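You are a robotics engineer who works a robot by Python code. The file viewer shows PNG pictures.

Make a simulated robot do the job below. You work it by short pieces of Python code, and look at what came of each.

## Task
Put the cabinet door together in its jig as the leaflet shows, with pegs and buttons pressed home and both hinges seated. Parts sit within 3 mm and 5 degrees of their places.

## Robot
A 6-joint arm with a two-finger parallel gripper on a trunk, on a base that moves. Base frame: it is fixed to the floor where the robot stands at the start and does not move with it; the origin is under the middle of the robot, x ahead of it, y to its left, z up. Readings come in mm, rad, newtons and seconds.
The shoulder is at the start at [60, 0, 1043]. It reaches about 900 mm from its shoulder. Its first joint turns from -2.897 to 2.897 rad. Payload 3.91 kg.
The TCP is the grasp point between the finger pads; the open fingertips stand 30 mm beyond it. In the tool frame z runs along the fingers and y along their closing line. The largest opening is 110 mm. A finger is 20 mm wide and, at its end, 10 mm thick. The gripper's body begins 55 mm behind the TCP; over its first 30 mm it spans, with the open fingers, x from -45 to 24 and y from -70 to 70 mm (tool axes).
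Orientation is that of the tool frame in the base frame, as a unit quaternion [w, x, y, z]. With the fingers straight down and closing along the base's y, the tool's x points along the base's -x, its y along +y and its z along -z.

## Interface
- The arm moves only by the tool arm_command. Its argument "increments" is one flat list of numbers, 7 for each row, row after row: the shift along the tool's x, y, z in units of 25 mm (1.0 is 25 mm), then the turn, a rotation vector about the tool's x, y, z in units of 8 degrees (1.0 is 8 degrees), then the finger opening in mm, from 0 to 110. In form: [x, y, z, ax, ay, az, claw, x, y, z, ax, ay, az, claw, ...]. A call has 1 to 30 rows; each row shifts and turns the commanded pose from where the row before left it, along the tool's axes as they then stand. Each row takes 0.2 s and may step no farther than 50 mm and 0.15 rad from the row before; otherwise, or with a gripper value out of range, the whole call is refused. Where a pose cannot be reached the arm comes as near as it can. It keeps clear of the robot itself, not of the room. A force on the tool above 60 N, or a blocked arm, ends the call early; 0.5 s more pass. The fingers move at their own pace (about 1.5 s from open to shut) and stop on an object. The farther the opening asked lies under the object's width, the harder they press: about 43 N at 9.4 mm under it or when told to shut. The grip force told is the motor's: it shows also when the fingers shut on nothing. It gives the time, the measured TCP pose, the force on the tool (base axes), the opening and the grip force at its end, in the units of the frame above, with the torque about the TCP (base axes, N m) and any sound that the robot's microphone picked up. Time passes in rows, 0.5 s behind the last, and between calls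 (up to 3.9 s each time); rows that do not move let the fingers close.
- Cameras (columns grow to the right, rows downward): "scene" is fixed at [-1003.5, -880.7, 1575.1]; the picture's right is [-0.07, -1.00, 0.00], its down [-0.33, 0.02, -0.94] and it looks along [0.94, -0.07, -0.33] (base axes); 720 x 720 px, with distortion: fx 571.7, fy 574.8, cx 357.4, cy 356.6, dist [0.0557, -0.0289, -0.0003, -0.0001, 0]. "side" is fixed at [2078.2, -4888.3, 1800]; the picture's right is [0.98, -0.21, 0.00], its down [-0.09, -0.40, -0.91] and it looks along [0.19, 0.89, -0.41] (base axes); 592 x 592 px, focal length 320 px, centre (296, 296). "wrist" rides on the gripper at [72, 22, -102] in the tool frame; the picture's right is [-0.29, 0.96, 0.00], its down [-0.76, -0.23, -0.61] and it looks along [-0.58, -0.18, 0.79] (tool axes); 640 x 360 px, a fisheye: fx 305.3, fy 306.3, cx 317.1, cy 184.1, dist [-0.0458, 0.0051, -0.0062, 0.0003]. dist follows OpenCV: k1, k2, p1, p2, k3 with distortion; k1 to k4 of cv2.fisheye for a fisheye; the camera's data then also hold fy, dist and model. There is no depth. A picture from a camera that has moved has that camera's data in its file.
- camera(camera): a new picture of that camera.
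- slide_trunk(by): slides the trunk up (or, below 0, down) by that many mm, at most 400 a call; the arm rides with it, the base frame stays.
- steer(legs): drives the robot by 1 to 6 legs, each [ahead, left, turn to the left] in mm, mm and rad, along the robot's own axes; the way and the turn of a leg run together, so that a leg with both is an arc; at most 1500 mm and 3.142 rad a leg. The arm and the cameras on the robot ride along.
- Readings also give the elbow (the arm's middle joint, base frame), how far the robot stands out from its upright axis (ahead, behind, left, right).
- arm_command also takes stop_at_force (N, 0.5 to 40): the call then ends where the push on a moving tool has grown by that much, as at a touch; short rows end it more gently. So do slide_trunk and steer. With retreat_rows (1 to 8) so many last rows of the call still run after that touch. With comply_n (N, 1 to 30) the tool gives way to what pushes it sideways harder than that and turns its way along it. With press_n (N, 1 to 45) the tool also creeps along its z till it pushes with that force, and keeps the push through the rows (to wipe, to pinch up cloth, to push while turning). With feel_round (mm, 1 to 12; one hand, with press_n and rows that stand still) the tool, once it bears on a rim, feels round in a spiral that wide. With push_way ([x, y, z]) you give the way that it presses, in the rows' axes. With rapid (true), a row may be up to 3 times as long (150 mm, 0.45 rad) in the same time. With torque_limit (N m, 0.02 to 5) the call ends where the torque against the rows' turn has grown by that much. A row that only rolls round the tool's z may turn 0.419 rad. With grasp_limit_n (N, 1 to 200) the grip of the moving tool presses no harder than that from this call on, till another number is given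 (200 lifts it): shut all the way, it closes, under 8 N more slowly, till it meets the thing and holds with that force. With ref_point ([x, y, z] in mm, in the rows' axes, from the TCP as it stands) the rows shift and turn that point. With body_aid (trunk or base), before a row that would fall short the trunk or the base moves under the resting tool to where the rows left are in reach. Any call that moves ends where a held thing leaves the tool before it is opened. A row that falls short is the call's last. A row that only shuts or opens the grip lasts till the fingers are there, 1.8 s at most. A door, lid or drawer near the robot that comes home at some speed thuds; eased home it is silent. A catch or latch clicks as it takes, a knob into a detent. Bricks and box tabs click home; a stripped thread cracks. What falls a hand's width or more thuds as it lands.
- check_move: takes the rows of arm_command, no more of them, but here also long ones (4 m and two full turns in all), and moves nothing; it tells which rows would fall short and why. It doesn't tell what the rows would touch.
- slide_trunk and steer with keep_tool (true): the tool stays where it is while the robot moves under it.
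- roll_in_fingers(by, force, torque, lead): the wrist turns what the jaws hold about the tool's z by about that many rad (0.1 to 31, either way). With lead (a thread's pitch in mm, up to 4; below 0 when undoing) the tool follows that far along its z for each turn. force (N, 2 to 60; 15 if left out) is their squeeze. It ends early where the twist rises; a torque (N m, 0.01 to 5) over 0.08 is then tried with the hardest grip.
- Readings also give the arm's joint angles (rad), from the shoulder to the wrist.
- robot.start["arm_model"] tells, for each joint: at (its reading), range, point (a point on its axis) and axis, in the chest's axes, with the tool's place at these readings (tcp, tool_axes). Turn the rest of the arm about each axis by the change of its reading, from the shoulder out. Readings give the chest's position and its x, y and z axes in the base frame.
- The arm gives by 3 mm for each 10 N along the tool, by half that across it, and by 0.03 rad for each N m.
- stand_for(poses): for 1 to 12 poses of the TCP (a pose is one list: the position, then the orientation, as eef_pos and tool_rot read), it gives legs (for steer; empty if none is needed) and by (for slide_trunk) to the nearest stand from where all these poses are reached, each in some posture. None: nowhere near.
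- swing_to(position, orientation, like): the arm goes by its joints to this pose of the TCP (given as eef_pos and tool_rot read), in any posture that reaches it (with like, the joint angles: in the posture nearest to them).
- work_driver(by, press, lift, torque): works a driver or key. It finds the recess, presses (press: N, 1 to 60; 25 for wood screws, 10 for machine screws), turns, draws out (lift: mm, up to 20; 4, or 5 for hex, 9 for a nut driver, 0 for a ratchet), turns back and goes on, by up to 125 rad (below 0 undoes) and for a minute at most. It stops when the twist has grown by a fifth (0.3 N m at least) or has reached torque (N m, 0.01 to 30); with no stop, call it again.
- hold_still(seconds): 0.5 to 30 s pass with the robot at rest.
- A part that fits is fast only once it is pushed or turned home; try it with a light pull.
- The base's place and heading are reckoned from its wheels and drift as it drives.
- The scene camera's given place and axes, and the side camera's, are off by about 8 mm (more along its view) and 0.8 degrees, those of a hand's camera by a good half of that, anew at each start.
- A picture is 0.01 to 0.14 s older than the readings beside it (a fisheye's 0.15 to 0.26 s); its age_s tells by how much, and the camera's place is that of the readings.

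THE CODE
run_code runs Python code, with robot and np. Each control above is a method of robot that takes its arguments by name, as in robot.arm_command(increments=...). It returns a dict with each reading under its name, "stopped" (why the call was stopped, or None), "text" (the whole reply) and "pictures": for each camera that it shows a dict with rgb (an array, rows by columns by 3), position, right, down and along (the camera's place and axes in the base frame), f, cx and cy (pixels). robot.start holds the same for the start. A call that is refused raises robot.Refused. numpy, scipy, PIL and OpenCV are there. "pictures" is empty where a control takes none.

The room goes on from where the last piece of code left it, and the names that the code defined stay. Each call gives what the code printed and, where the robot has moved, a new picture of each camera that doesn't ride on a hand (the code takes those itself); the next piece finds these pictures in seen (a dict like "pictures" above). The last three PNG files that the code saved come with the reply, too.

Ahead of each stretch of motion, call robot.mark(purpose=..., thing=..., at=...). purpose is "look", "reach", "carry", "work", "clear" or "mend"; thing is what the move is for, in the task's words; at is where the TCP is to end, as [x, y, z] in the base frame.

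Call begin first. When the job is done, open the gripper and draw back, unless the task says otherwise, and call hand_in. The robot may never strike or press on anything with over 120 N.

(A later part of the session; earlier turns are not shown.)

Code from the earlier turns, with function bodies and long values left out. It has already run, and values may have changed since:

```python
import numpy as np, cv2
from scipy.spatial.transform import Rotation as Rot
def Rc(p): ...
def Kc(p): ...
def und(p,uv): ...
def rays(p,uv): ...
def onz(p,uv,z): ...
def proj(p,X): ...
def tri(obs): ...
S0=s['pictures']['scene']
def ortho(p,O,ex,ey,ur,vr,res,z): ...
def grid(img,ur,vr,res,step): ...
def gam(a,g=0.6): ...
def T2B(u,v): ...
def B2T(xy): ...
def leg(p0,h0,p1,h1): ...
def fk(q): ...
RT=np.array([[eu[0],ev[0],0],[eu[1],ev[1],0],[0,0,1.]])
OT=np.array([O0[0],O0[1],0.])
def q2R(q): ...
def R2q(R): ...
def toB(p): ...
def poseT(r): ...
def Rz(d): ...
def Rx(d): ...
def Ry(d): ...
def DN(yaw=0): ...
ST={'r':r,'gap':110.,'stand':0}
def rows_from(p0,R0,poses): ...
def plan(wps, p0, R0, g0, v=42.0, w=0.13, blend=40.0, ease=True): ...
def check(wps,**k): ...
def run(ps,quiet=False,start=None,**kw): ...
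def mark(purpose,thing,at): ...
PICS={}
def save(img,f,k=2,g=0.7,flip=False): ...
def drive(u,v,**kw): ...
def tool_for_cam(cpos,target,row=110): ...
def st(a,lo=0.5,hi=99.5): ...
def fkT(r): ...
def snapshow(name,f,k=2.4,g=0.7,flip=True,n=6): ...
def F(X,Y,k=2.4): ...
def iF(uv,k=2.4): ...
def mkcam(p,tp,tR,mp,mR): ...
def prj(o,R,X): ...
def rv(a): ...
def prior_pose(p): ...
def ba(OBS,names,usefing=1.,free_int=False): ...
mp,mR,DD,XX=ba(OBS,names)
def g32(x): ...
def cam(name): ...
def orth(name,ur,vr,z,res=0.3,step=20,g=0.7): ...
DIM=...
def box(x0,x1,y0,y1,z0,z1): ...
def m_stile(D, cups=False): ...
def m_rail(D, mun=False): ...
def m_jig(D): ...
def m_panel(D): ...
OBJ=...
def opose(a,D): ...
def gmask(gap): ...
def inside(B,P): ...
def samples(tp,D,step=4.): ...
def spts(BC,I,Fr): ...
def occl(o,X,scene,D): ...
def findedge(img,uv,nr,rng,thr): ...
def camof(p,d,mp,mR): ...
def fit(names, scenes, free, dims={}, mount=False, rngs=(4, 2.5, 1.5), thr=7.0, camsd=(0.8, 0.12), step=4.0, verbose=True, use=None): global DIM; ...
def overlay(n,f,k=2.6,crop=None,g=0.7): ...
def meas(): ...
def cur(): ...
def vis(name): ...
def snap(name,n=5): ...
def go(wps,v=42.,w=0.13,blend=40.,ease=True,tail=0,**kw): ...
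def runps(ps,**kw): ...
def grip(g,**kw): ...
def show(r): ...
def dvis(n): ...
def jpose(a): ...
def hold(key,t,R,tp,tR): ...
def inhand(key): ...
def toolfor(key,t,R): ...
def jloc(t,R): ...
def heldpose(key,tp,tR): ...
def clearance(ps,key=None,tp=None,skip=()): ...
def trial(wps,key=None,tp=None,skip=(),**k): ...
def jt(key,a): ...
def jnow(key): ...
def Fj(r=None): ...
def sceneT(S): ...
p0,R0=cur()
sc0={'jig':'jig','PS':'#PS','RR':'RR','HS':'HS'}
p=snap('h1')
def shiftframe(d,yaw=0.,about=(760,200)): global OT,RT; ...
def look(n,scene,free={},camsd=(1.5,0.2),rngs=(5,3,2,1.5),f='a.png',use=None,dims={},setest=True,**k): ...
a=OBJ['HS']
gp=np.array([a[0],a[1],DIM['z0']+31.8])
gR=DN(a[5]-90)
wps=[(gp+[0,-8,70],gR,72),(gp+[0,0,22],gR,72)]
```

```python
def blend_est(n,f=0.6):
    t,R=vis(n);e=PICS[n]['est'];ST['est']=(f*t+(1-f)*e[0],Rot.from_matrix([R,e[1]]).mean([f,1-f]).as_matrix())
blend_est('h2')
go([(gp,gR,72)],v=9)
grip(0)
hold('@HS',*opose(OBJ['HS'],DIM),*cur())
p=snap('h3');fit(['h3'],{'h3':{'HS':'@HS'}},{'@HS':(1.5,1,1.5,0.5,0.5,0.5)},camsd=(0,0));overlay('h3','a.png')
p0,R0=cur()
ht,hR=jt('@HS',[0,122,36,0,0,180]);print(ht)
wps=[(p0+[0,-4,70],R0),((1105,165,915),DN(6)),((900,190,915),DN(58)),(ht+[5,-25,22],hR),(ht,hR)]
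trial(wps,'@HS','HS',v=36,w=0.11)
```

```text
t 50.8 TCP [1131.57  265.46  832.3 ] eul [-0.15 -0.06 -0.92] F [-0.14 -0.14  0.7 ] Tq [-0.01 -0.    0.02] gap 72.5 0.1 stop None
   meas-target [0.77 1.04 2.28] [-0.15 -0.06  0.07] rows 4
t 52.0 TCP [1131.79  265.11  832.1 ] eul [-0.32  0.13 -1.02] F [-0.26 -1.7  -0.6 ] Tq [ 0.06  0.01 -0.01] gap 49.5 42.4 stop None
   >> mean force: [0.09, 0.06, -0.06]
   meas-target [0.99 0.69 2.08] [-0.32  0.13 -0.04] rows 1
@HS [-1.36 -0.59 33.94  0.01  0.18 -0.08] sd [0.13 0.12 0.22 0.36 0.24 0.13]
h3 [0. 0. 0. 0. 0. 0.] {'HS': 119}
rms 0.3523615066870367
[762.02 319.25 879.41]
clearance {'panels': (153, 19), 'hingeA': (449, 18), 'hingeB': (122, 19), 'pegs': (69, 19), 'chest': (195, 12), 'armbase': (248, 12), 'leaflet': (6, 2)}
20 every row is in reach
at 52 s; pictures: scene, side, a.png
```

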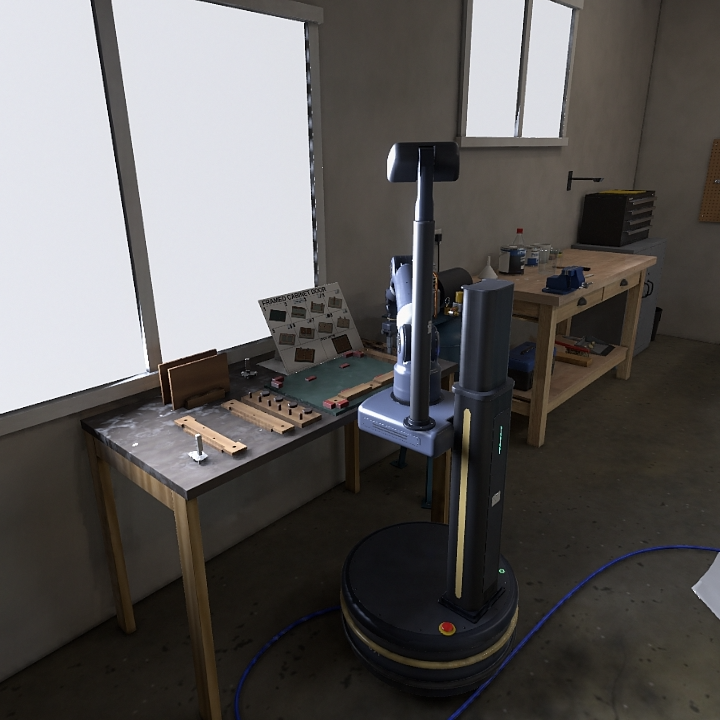

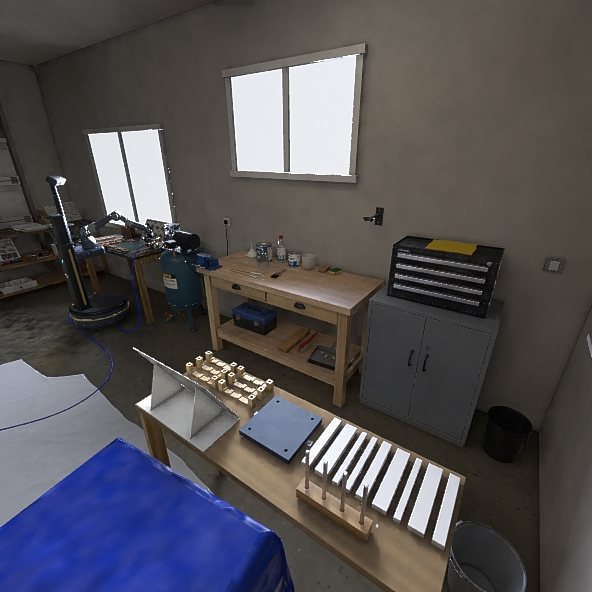

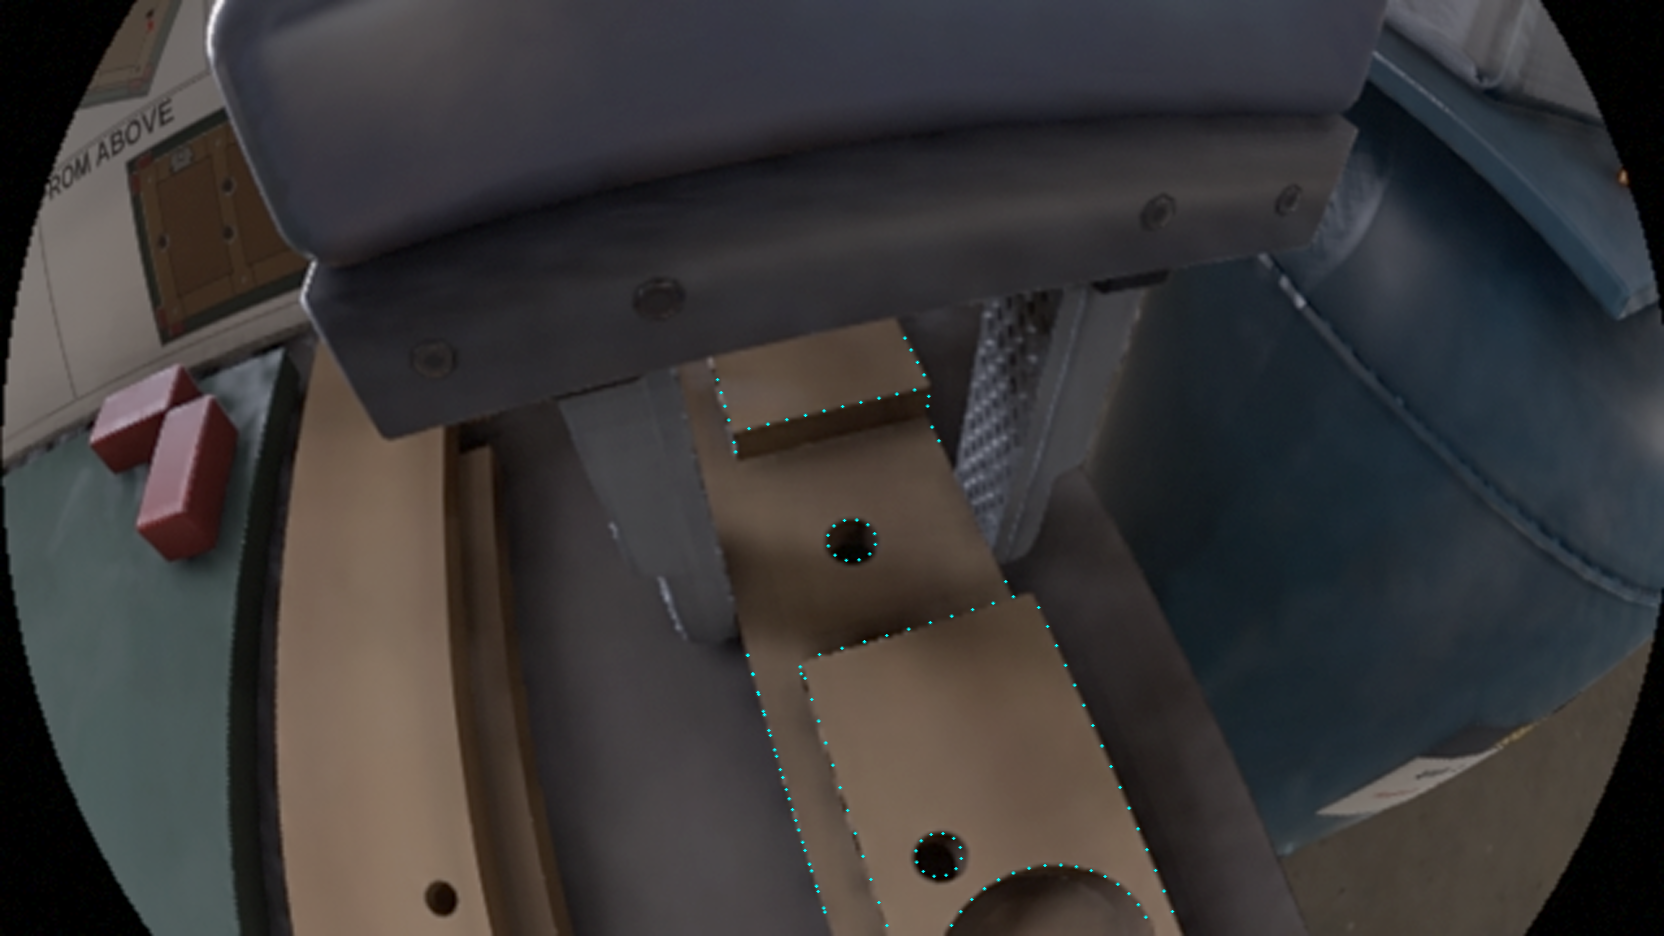

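```python
ht,hR=jt('@HS',[4.5,121.5,30,0,2.2,180])
wps=[(p0+[4,-6,60],R0),((1128,160,912),DN(-1)),((900,185,912),DN(60)),(ht+[5,-25,25],hR),(ht,hR)]
trial(wps,'@HS','HS',v=36,w=0.11)
print(jloc(*heldpose('@HS',ht,hR)), jpose([4.5,121.5,30,0,2.2,180])[1]@np.array([200,0,0]))
mark('carry','the hinge stile',ht-[0,0,30])
go(wps,v=36,w=0.11,tail=1)
scH={'jig':'jig','PS':'#PS','HS':'@HS'}
look('h4',scH,{'@HS':(1,1,1,1,1,0.5)})
```

```text
clearance {'panels': (157, 20), 'hingeA': (453, 19), 'hingeB': (122, 20), 'pegs': (73, 20), 'chest': (190, 13), 'armbase': (245, 14), 'leaflet': (20, 0)}
21 every row is in reach
[  4.5 121.5  30.    0.    2.2 180. ] [-199.82    3.35   -7.68]
t 57.2 TCP [764.6 318.5 876.9] eul [-2.    0.02 89.49] F [ 0.48  1.21 -1.3 ] Tq [-0.03 -0.   -0.03] gap 49.5 42.3 stop None
   meas-target [-0.61 -0.19  3.46] [-0.03  0.02  0.38] rows 22
@HS [-1.31 -0.62 34.12 -0.3   0.38 -0.03] sd [0.13 0.11 0.2  0.37 0.25 0.11]
h4 [-0.78  0.91 -1.41  0.    0.11 -0.53] {'jig': 157, 'PS': 167, 'HS': 119}
rms 0.33546861232711167
vis [764.37 319.13 875.41] -est [-0.83  0.44  1.97] [-0.07  0.15 -0.17] q [0.148, 0.836, 0.0, 1.386, -0.042, 0.916, -1.684]
   held in jig frame [  3.63 121.91  31.79  -0.23   2.25 179.88]
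at 57 s; pictures: scene, side, a.png
```

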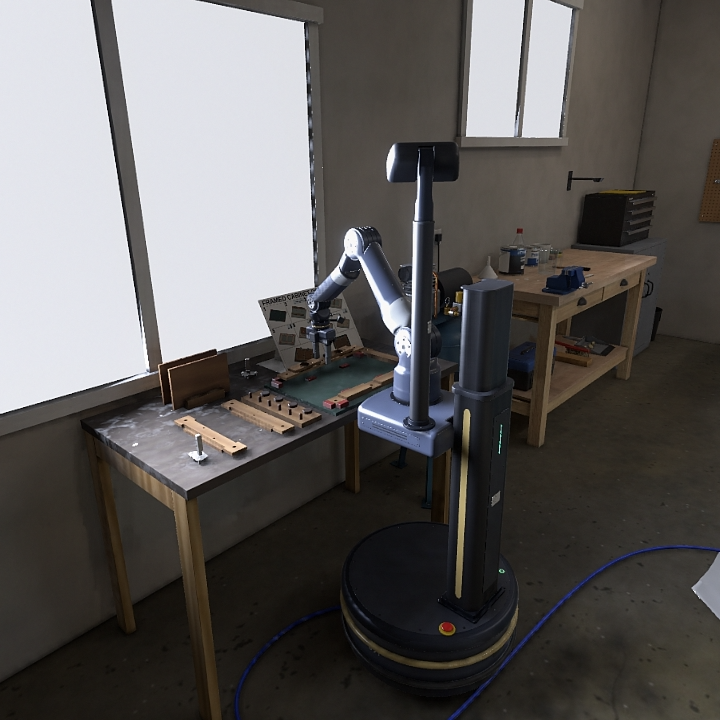

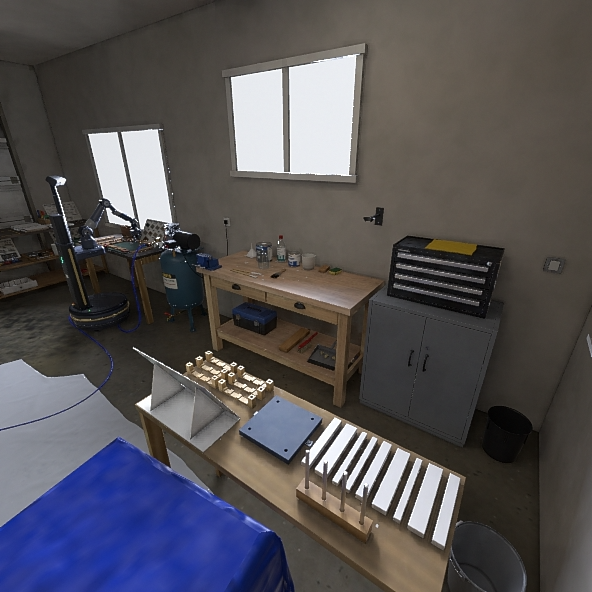

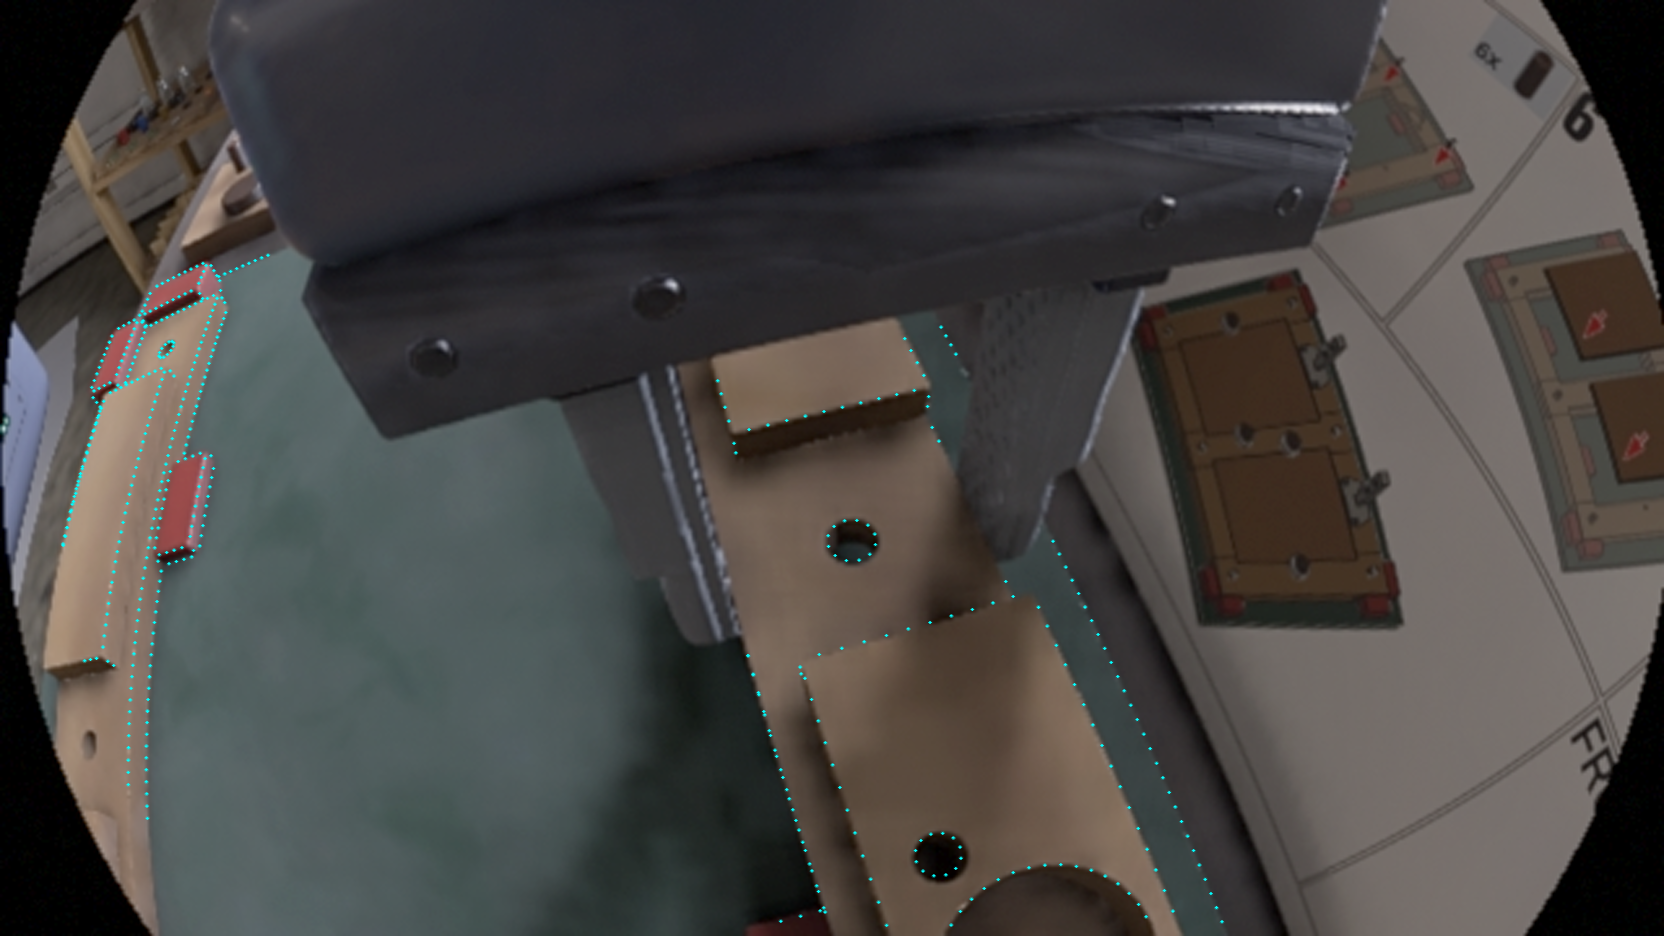

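```python
blend_est('h4')
go([jt('@HS',[3.5,122,16,0,2.2,180])],v=6,stop_at_force=5)
if not ST['r']['stopped']:
    go([jt('@HS',[-3,122,15.5,0,2.2,180])],v=1.3,ease=False,stop_at_force=3)
    look('h5',scH,{'@HS':(1,1,1,1,1,0.5)})
```

```text
t 58.4 TCP [766.45 316.82 861.2 ] eul [-2.    0.02 89.49] F [-0.71 -0.01 -0.6 ] Tq [ 0.   -0.01 -0.01] gap 49.5 43.0 stop None
   meas-target [ 2.17 -2.54  1.58] [ 0.28 -0.18  0.44] rows 4
t 60.4 TCP [760.22 317.32 861.3 ] eul [-2.    0.02 89.49] F [-0.78 -0.08 -1.  ] Tq [0.01 0.02 0.02] gap 49.5 42.9 stop stopped in row 6: the force on the tool changed by as much as was asked; the commanded pose now lies on the row's line, as far along as the tool got
   >> stopped in row 6: the force on the tool changed by as much as was asked; the commanded pose now lies on the row's line, as far along as the tool got
   meas-target [ 2.44 -2.15  2.18] [ 0.28 -0.18  0.44] rows 6
@HS [-1.31 -0.62 34.16 -0.3   0.39 -0.03] sd [0.13 0.11 0.21 0.37 0.25 0.11]
h5 [ 0.1   1.32 -1.37  0.01  0.13 -0.15] {'jig': 125, 'PS': 146, 'HS': 120}
rms 0.3084817592950547
vis [760.44 318.64 859.47] -est [ 0.22  1.33 -1.83] [-0.06  0.18 -0.19] q [0.138, 0.864, 0.0, 1.395, -0.042, 0.88, -1.674]
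   held in jig frame [  -0.32  121.34   15.81   -0.22    2.22 -179.76]
at 60 s; pictures: scene, side, a.png
```

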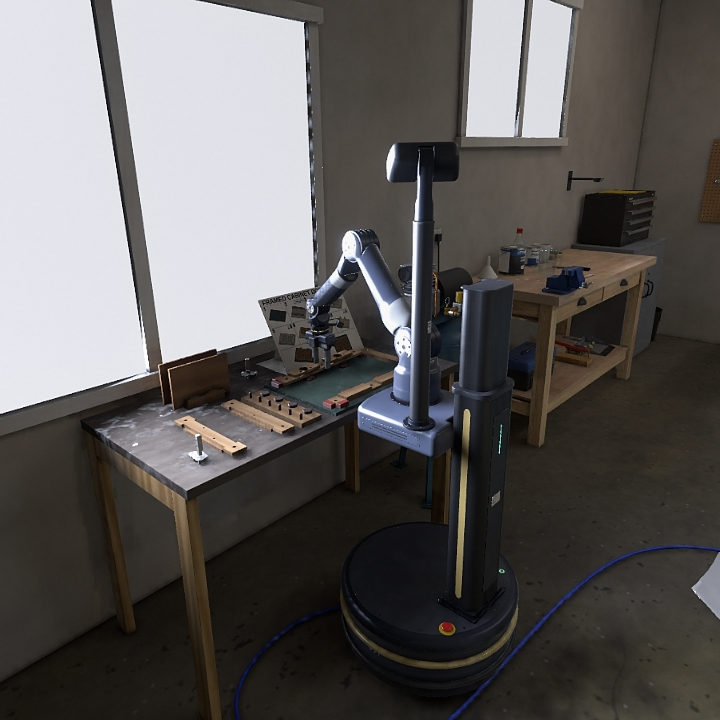

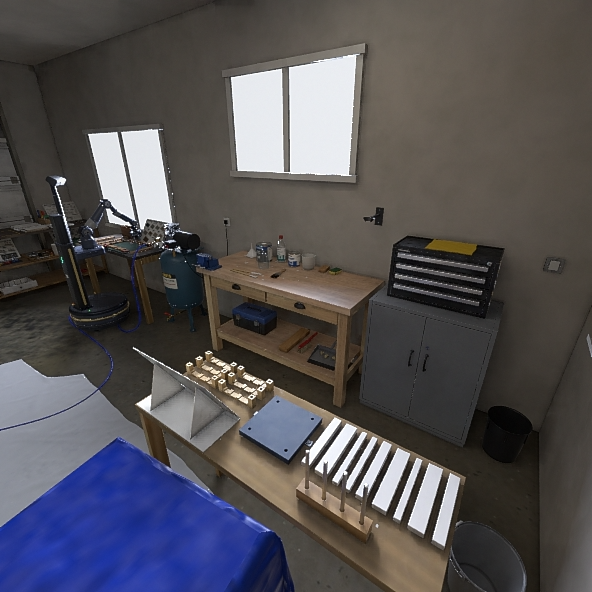

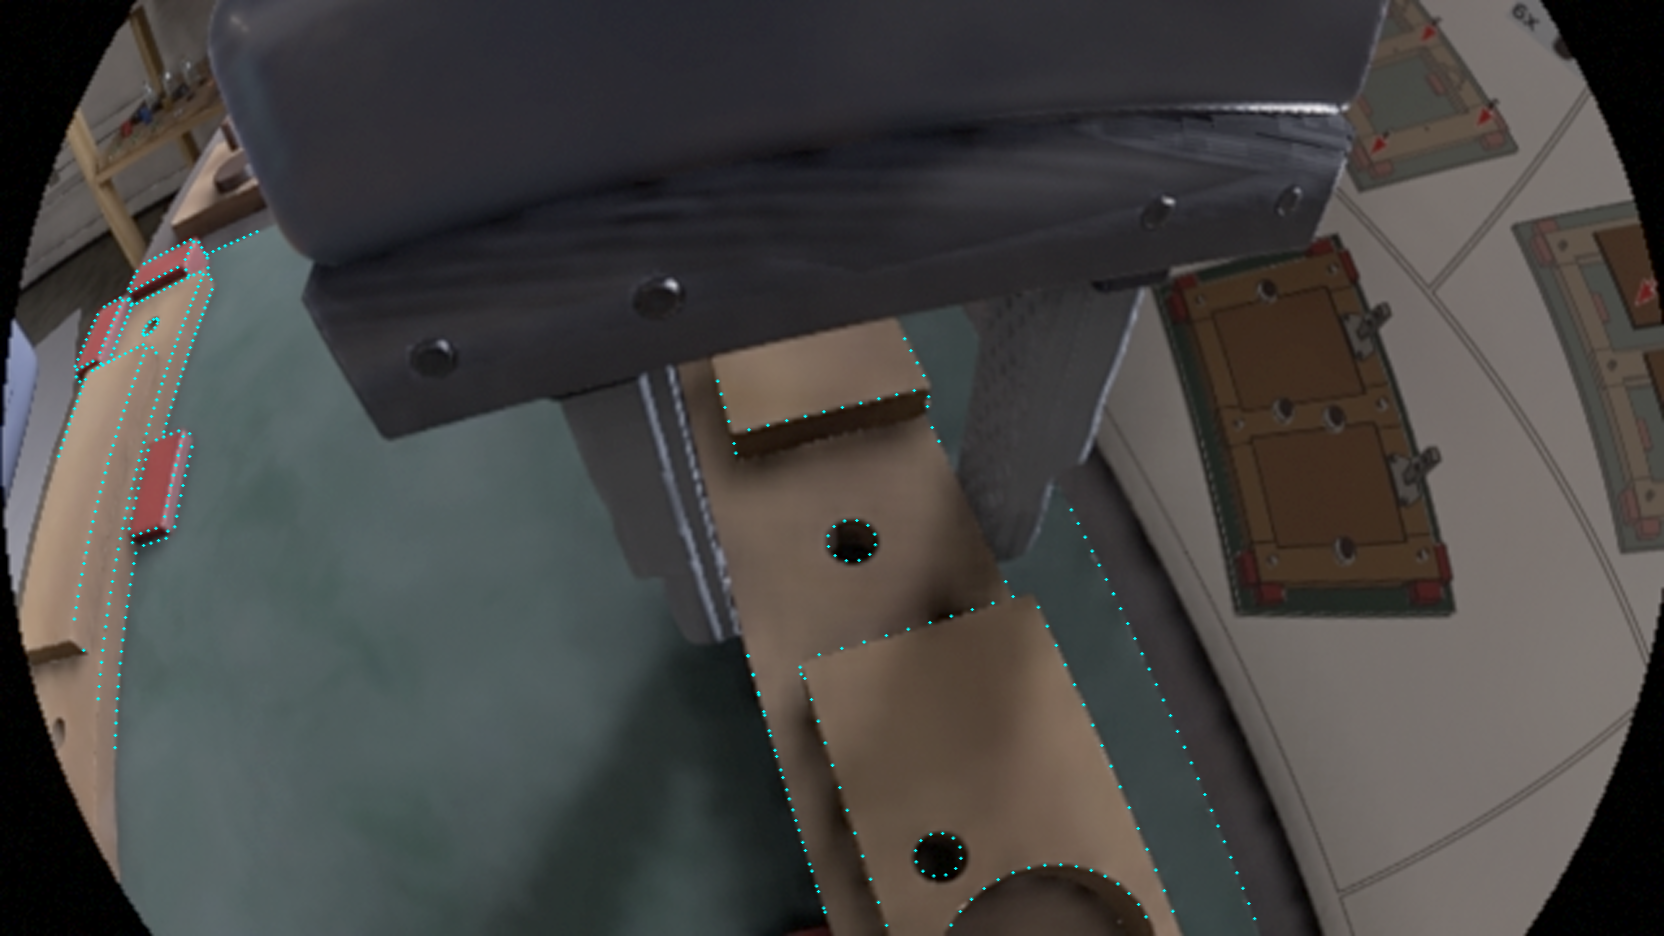

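```python
def hj(key,n): return jloc(*heldpose(key,*vis(n)))
go([jt('@HS',[-0.5,122,9.5,0,0,180])],v=2.5,w=0.008,ease=False,stop_at_force=6)
if not ST['r']['stopped']:
    go([jt('@HS',[-0.3,128,9.,0,0,180])],v=1.2,ease=False,stop_at_force=4)
look('h6',scH,{'@HS':(1,1,1,1,1,0.5)});a=hj('@HS','h6')
if a[1]>124.6 and a[2]<12:
    go([jt('@HS',[a[0],a[1],-3,0,0,180])],v=2.5,ease=False,stop_at_force=8)
    look('h7',scH,{'@HS':(1,1,1,1,1,0.5)})
```

```text
t 61.7 TCP [760.71 318.24 854.6 ] eul [ 0.5   0.59 88.98] F [-0.15  0.42 -1.  ] Tq [-0.    0.01  0.  ] gap 49.5 42.6 stop None
   meas-target [-0.88 -1.17  1.48] [-0.29  0.11 -0.08] rows 5
t 63.4 TCP [761.09 321.64 854.3 ] eul [ 0.39  0.54 89.09] F [ 0.21 -0.21 -1.7 ] Tq [-0.01 -0.01  0.07] gap 49.5 43.1 stop stopped in row 6: the force on the tool changed by as much as was asked; the commanded pose now lies on the row's line, as far along as the tool got
   >> stopped in row 6: the force on the tool changed by as much as was asked; the commanded pose now lies on the row's line, as far along as the tool got
   meas-target [-0.8  -3.77  1.68] [-0.24  0.    0.02] rows 6
@HS [-1.31 -0.6  34.14 -0.27  0.35 -0.01] sd [0.13 0.12 0.21 0.38 0.26 0.12]
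h6 [-0.33  1.12 -1.57 -0.02  0.15 -0.17] {'jig': 132, 'PS': 120, 'HS': 124}
rms 0.3122061717457028
vis [761.37 323.   852.55] -est [ 0.27  1.36 -1.75] [-0.04  0.13 -0.16] q [0.154, 0.89, 0.0, 1.367, 0.007, 0.894, -1.714]
   held in jig frame [ -0.87 125.4    8.95   0.31  -0.17 179.88]
t 64.6 TCP [759.53 322.61 844.5 ] eul [-0.2   0.17 88.98] F [ 0.34 -4.66  5.  ] Tq [ 0.11 -0.23 -0.06] gap 49.5 42.6 stop None
   meas-target [-1.74 -0.21  3.89] [ 0.09 -0.55 -0.07] rows 5
@HS [-1.31 -0.59 34.14 -0.28  0.2  -0.01] sd [0.14 0.11 0.21 0.38 0.26 0.12]
h7 [ 0.81  1.08 -0.67 -0.05  0.12 -0.04] {'jig': 129, 'PS': 122, 'HS': 122}
rms 0.30701611185412214
vis [760.73 322.71 844.17] -est [-0.53 -0.11  3.56] [ 0.   -0.5  -0.08] q [0.148, 0.906, 0.0, 1.374, -0.007, 0.862, -1.7]
   held in jig frame [ -1.1  125.28   0.55  -0.03   0.35 179.91]
at 65 s; pictures: scene, side, a.png
```

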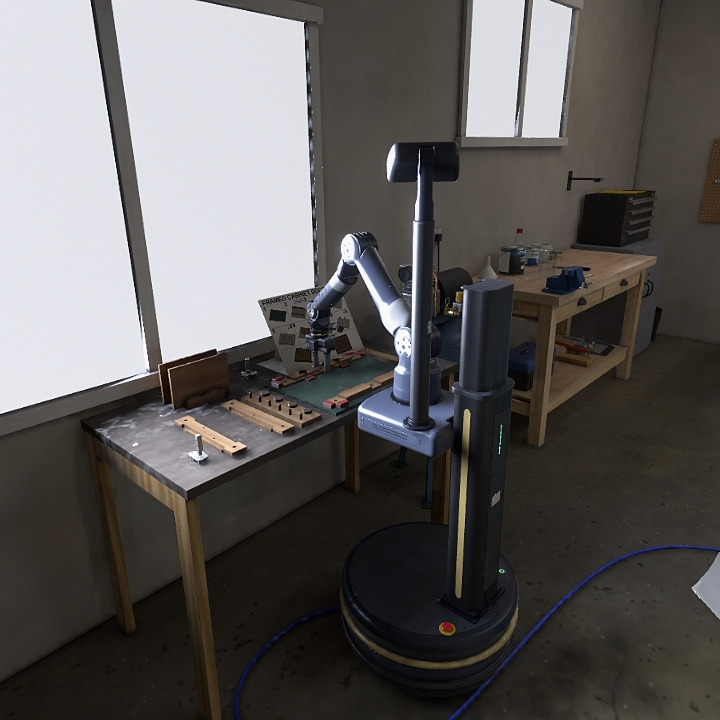

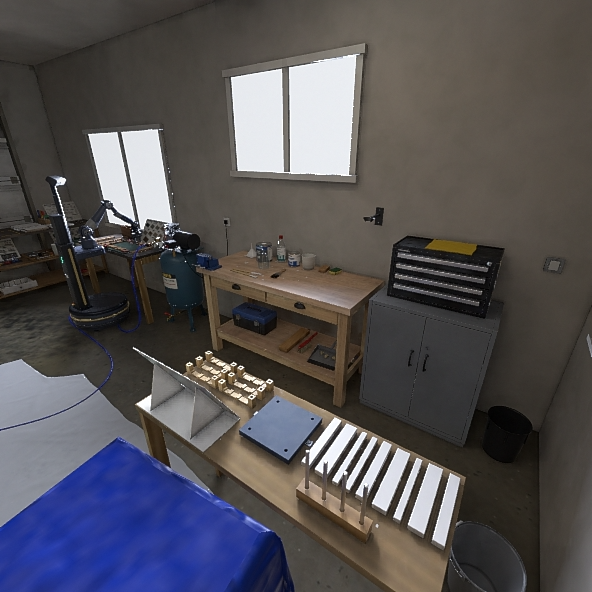

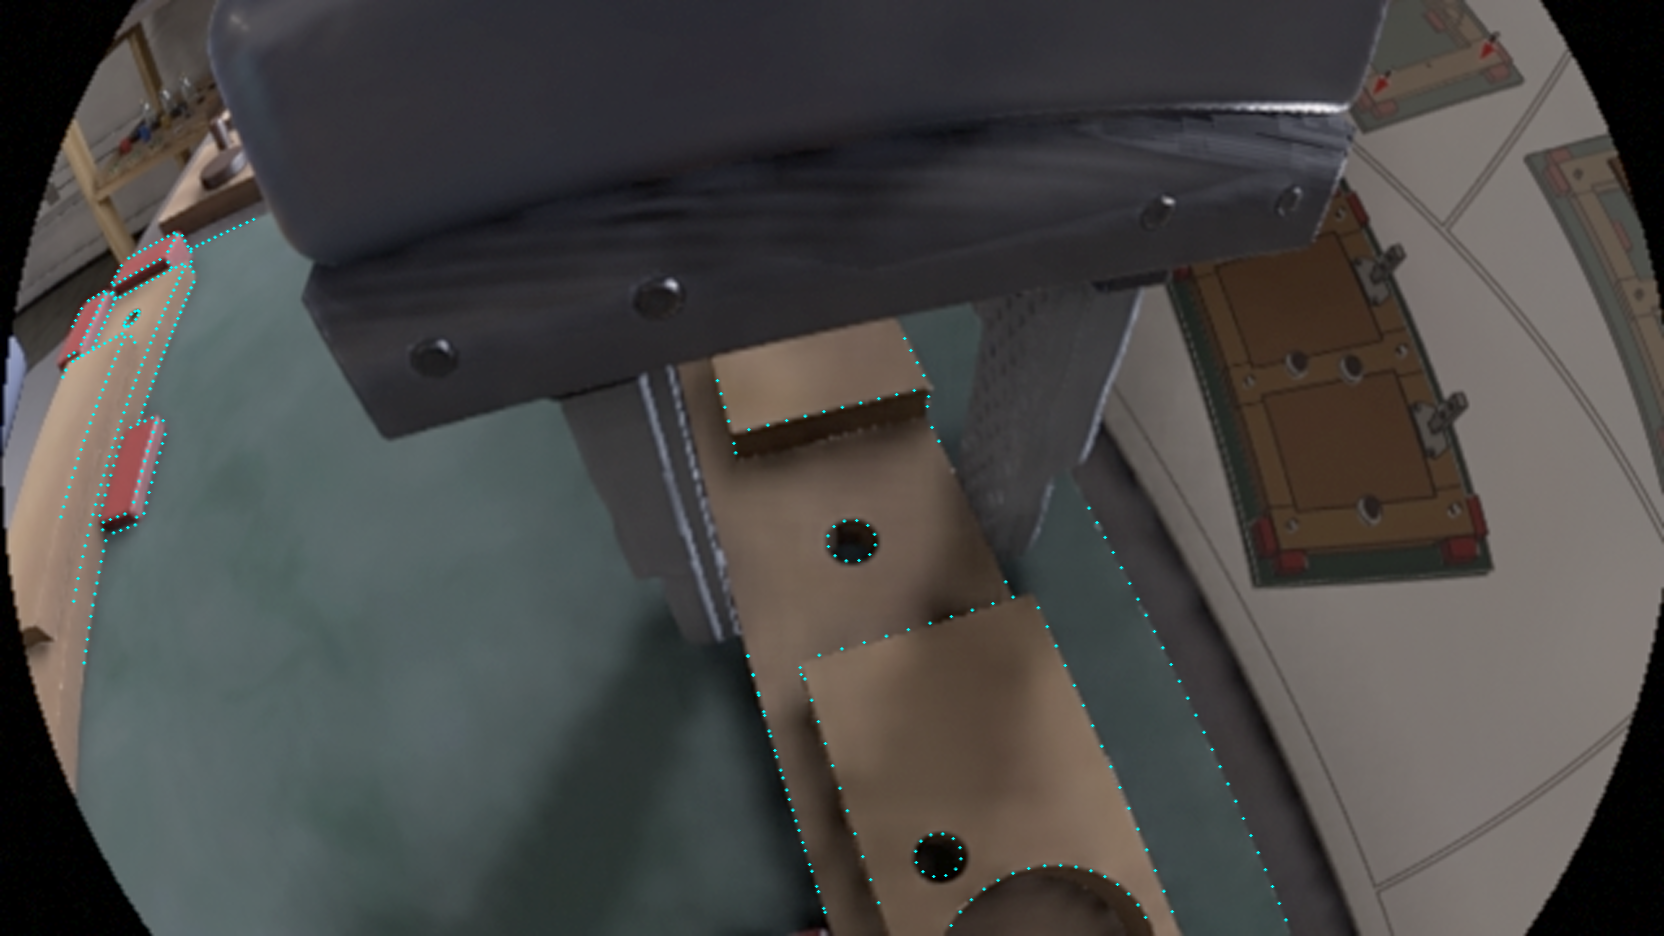

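```python
OBJ['#HS']=[-0.5,125.2,0,0,0,180]
p0,R0=cur();ST['est']=(p0-[0,0,1.5],R0)
mark('clear','the hinge stile',p0+[0,0,60])
runps([(p0,R0,64)])
a=OBJ['RR'];gp=np.array([a[0],a[1],DIM['z0']+31.5]);gR=DN(a[5]+90)
mark('reach','the first rail',gp)
wps=[(p0+[0,-3,55],R0,64),((850,255,945),DN(40)),((950,225,940),DN(8))];trial(wps)
go(wps,tail=1)
scR={'jig':'jig','PS':'#PS','HS':'#HS','RR':'RR'}
look('r0',scR,{'#HS':(0.5,0.5,1,0,0.3,0.2),'RR':(1,1,0,0,0,0.3)},f='b.png')
a=OBJ['RR'];gp=np.array([a[0],a[1],DIM['z0']+31.5]);gR=DN(a[5]+90)
go([(gp+[-6,0,62],gR,64),(gp+[0,0,26],gR,64)],tail=1)
look('r1',scR)
```

```text
t 65.5 TCP [761.94 321.93 843.5 ] eul [ 0.06  0.15 89.24] F [ 0.28  0.14 -0.2 ] Tq [-0.02 -0.01  0.02] gap 64.6 0.0 stop None
   meas-target [ 1.21 -0.77 -0.67] [0.11 0.21 0.27] rows 1
clearance {'panels': (285, 0), 'hingeA': (589, 0), 'hingeB': (135, 0), 'pegs': (237, 0), 'chest': (239, 13), 'armbase': (264, 11), 'leaflet': (44, 0)}
14 every row is in reach
t 69.5 TCP [950.08 224.86 938.  ] eul [0.31 0.1  8.37] F [-0.    0.14  0.2 ] Tq [ 0.01  0.03 -0.01] gap 64.6 0.1 stop None
   meas-target [ 0.08 -0.14 -2.  ] [0.29 0.15 0.37] rows 15
#HS [ -0.15 124.85   0.53   0.    -0.03 180.02] sd [0.22 0.28 0.34 0.   0.12 0.1 ]
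RR [1035.42  213.84    0.      0.      0.    -90.13] sd [0.18 0.39 0.   0.   0.   0.12]
r0 [ 0.15 -1.08  0.24  0.02  0.12 -0.04] {'jig': 236, 'HS': 395, 'RR': 155}
rms 0.2036898204193339
vis [949.91 223.63 937.63] -est [-0.09 -1.37 -2.37] [0.26 0.32 0.38] q [0.588, 0.689, 0.0, 1.429, 0.009, 1.023, -0.74]
t 70.9 TCP [1036.55  214.17  855.2 ] eul [-0.06  0.15 -0.3 ] F [ 0.07  0.07 -0.5 ] Tq [-0.01  0.01 -0.03] gap 64.6 0.0 stop None
   meas-target [ 1.13  0.33 -0.52] [-0.06  0.15 -0.17] rows 6
r1 [-2.42 -5.03  4.62 -0.31 -0.23  0.11] {'jig': 74, 'HS': 113, 'RR': 149}
rms 0.4358060689671914
vis [1034.09  209.71  860.28] -est [-1.33 -4.13  4.56] [-0.41 -0.1  -0.08] q [0.733, 0.927, 0.0, 1.281, 0.0, 0.935, -0.728]
at 71 s; pictures: scene, side, b.png, a.png
```

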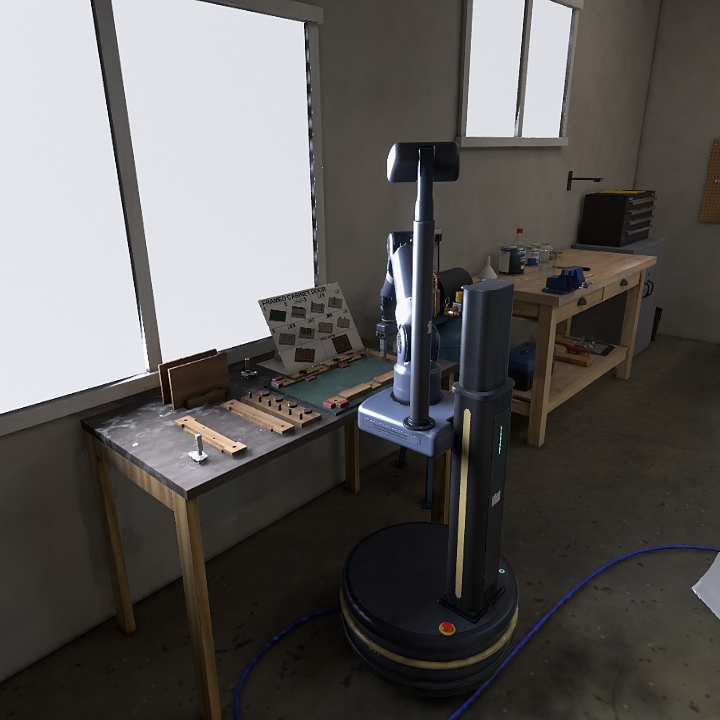

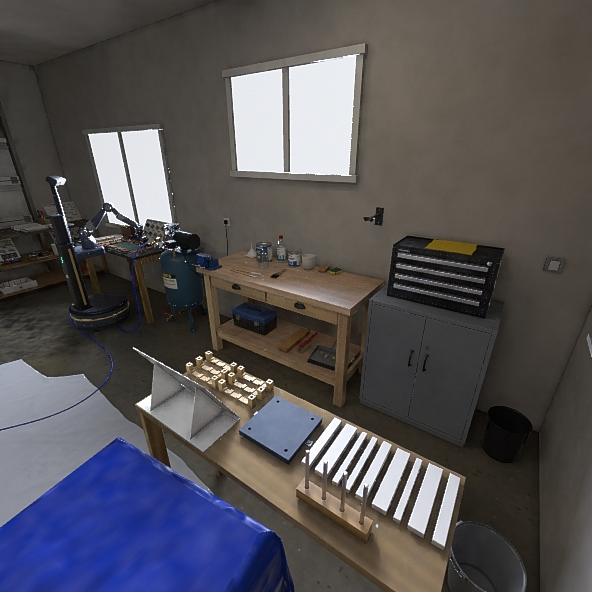

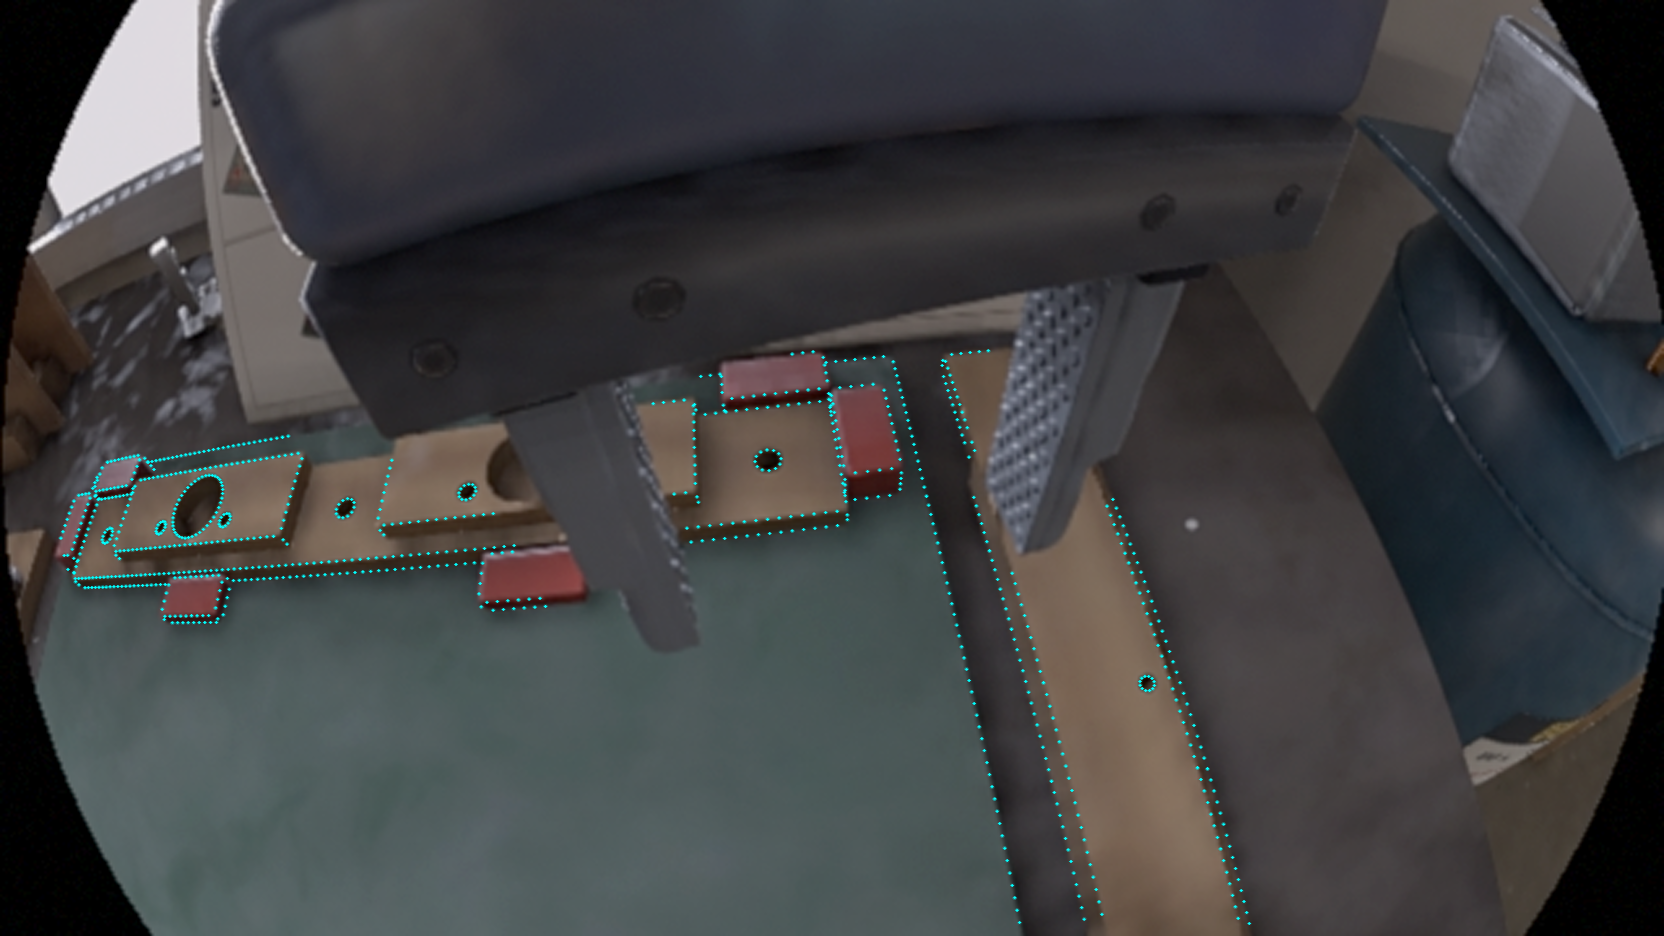

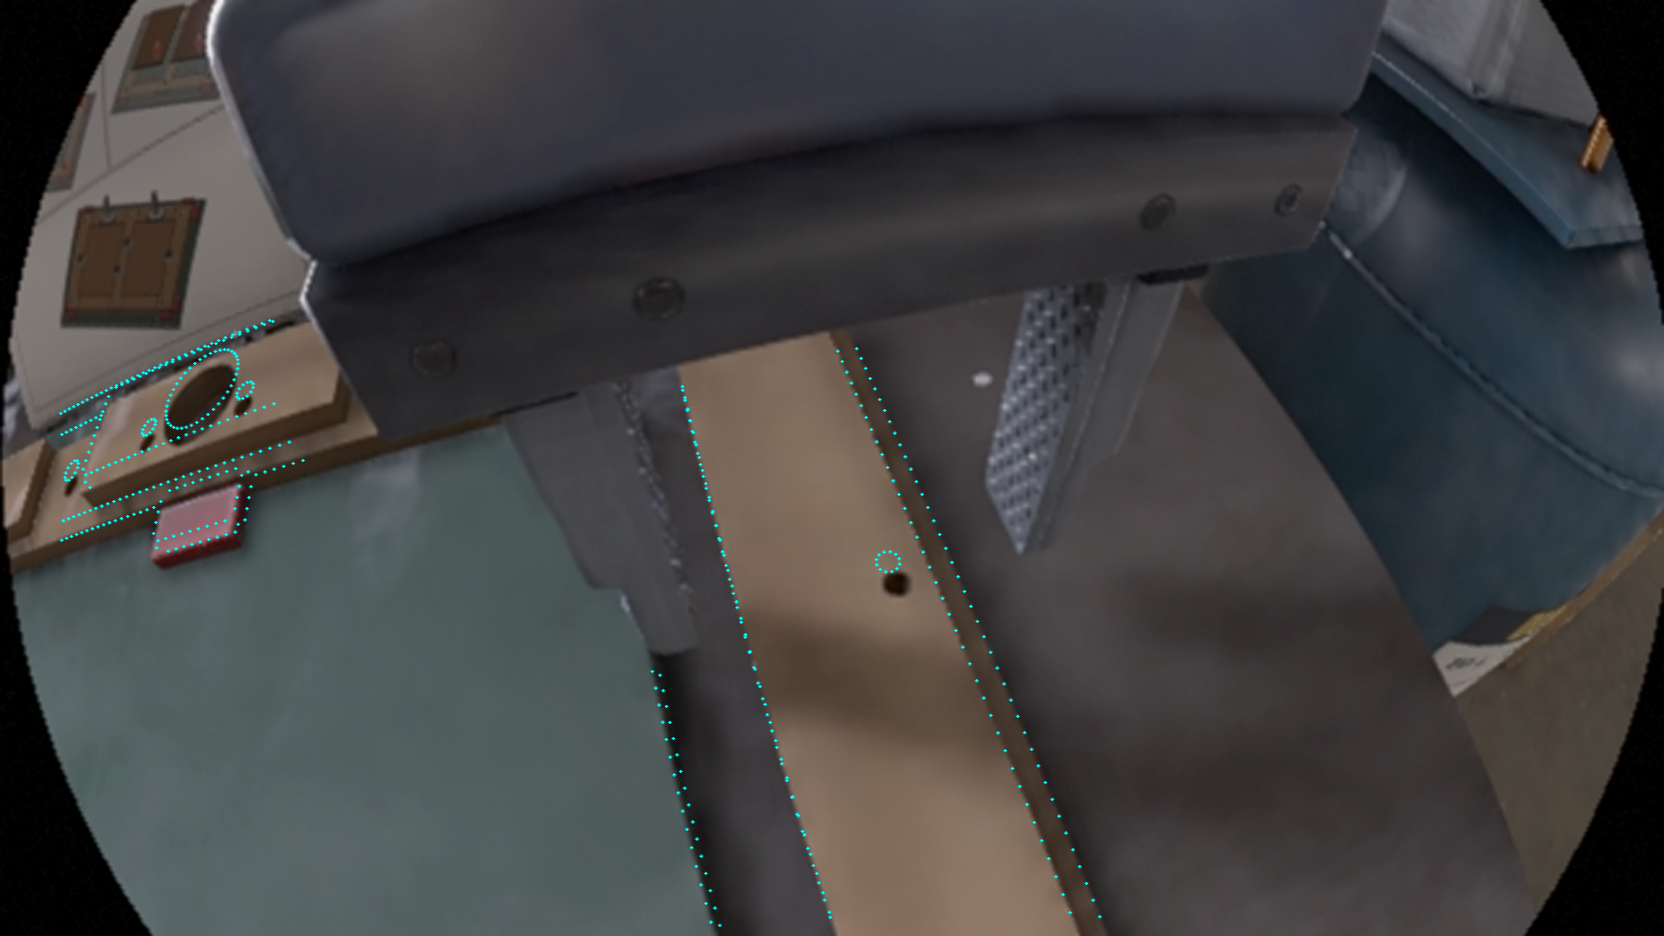

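```python
import io,contextlib,copy
def score(n):
    img=PICS[n]['rgb'].astype(np.float32);tot=0;cnt=0
    for m in ST['M']:
        if m[0]!=n: continue
        cnt+=len(m[8])
        if len(m[3])==0: continue
        d=np.linalg.norm(m[5][:,None]-m[8][None],axis=2).min(1);tot+=np.sum(np.exp(-0.5*(d/0.6)**2)*m[7])
    return tot/max(cnt,1)
def rfit(n,scene,free={},camsd=(1.5,0.2),use=None,dims={},seqs=((2.5,2,1.5,1.5),(3.5,2.5,1.5,1.5),(5,3,2,1.5,1.5)),**k):
    global DIM
    o0=copy.deepcopy(OBJ);d0=dict(DIM);best=None
    for q in seqs:
        OBJ.update(copy.deepcopy(o0));DIM=dict(d0);DD[n]=np.zeros(6);b=io.StringIO()
        with contextlib.redirect_stdout(b): fit([n],{n:scene},free,camsd=camsd,rngs=q,use=use,dims=dims,**k)
        s_=score(n)
        if best is None or s_>best[0]+0.003: best=(s_,copy.deepcopy(OBJ),dict(DIM),DD[n].copy(),ST['M'],b.getvalue())
    OBJ.update(best[1]);DIM=best[2];DD[n]=best[3];ST['M']=best[4];print(best[5].strip(),'score',round(best[0],3))
def look(n,scene,free={},camsd=(1.5,0.2),f='a.png',use=None,dims={},setest=True,new=True,**k):
    p=snap(n) if new else PICS[n]
    rfit(n,scene,free,camsd,use,dims,**k);dvis(n)
    if f: overlay(n,f)
    if setest: ST['est']=vis(n)
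    for tp,key in scene.items():
        if key[0]=='@': print('   held in jig frame',jloc(*heldpose(key,*vis(n))))
    return p
OBJ['#HS']=[-0.2,125,0,0,0,180]
look('r1',scR,new=False);
```

```text
r1 [-2.37 -5.95  4.65 -0.26 -0.18  0.1 ] {'jig': 71, 'HS': 117, 'RR': 147}
rms 0.45164832229348084 score 0.439
vis [1034.14  208.8   860.31] -est [-1.28 -5.05  4.6 ] [-0.36 -0.05 -0.09] q [0.733, 0.927, 0.0, 1.281, 0.0, 0.935, -0.728]
at 71 s; pictures: a.png
```

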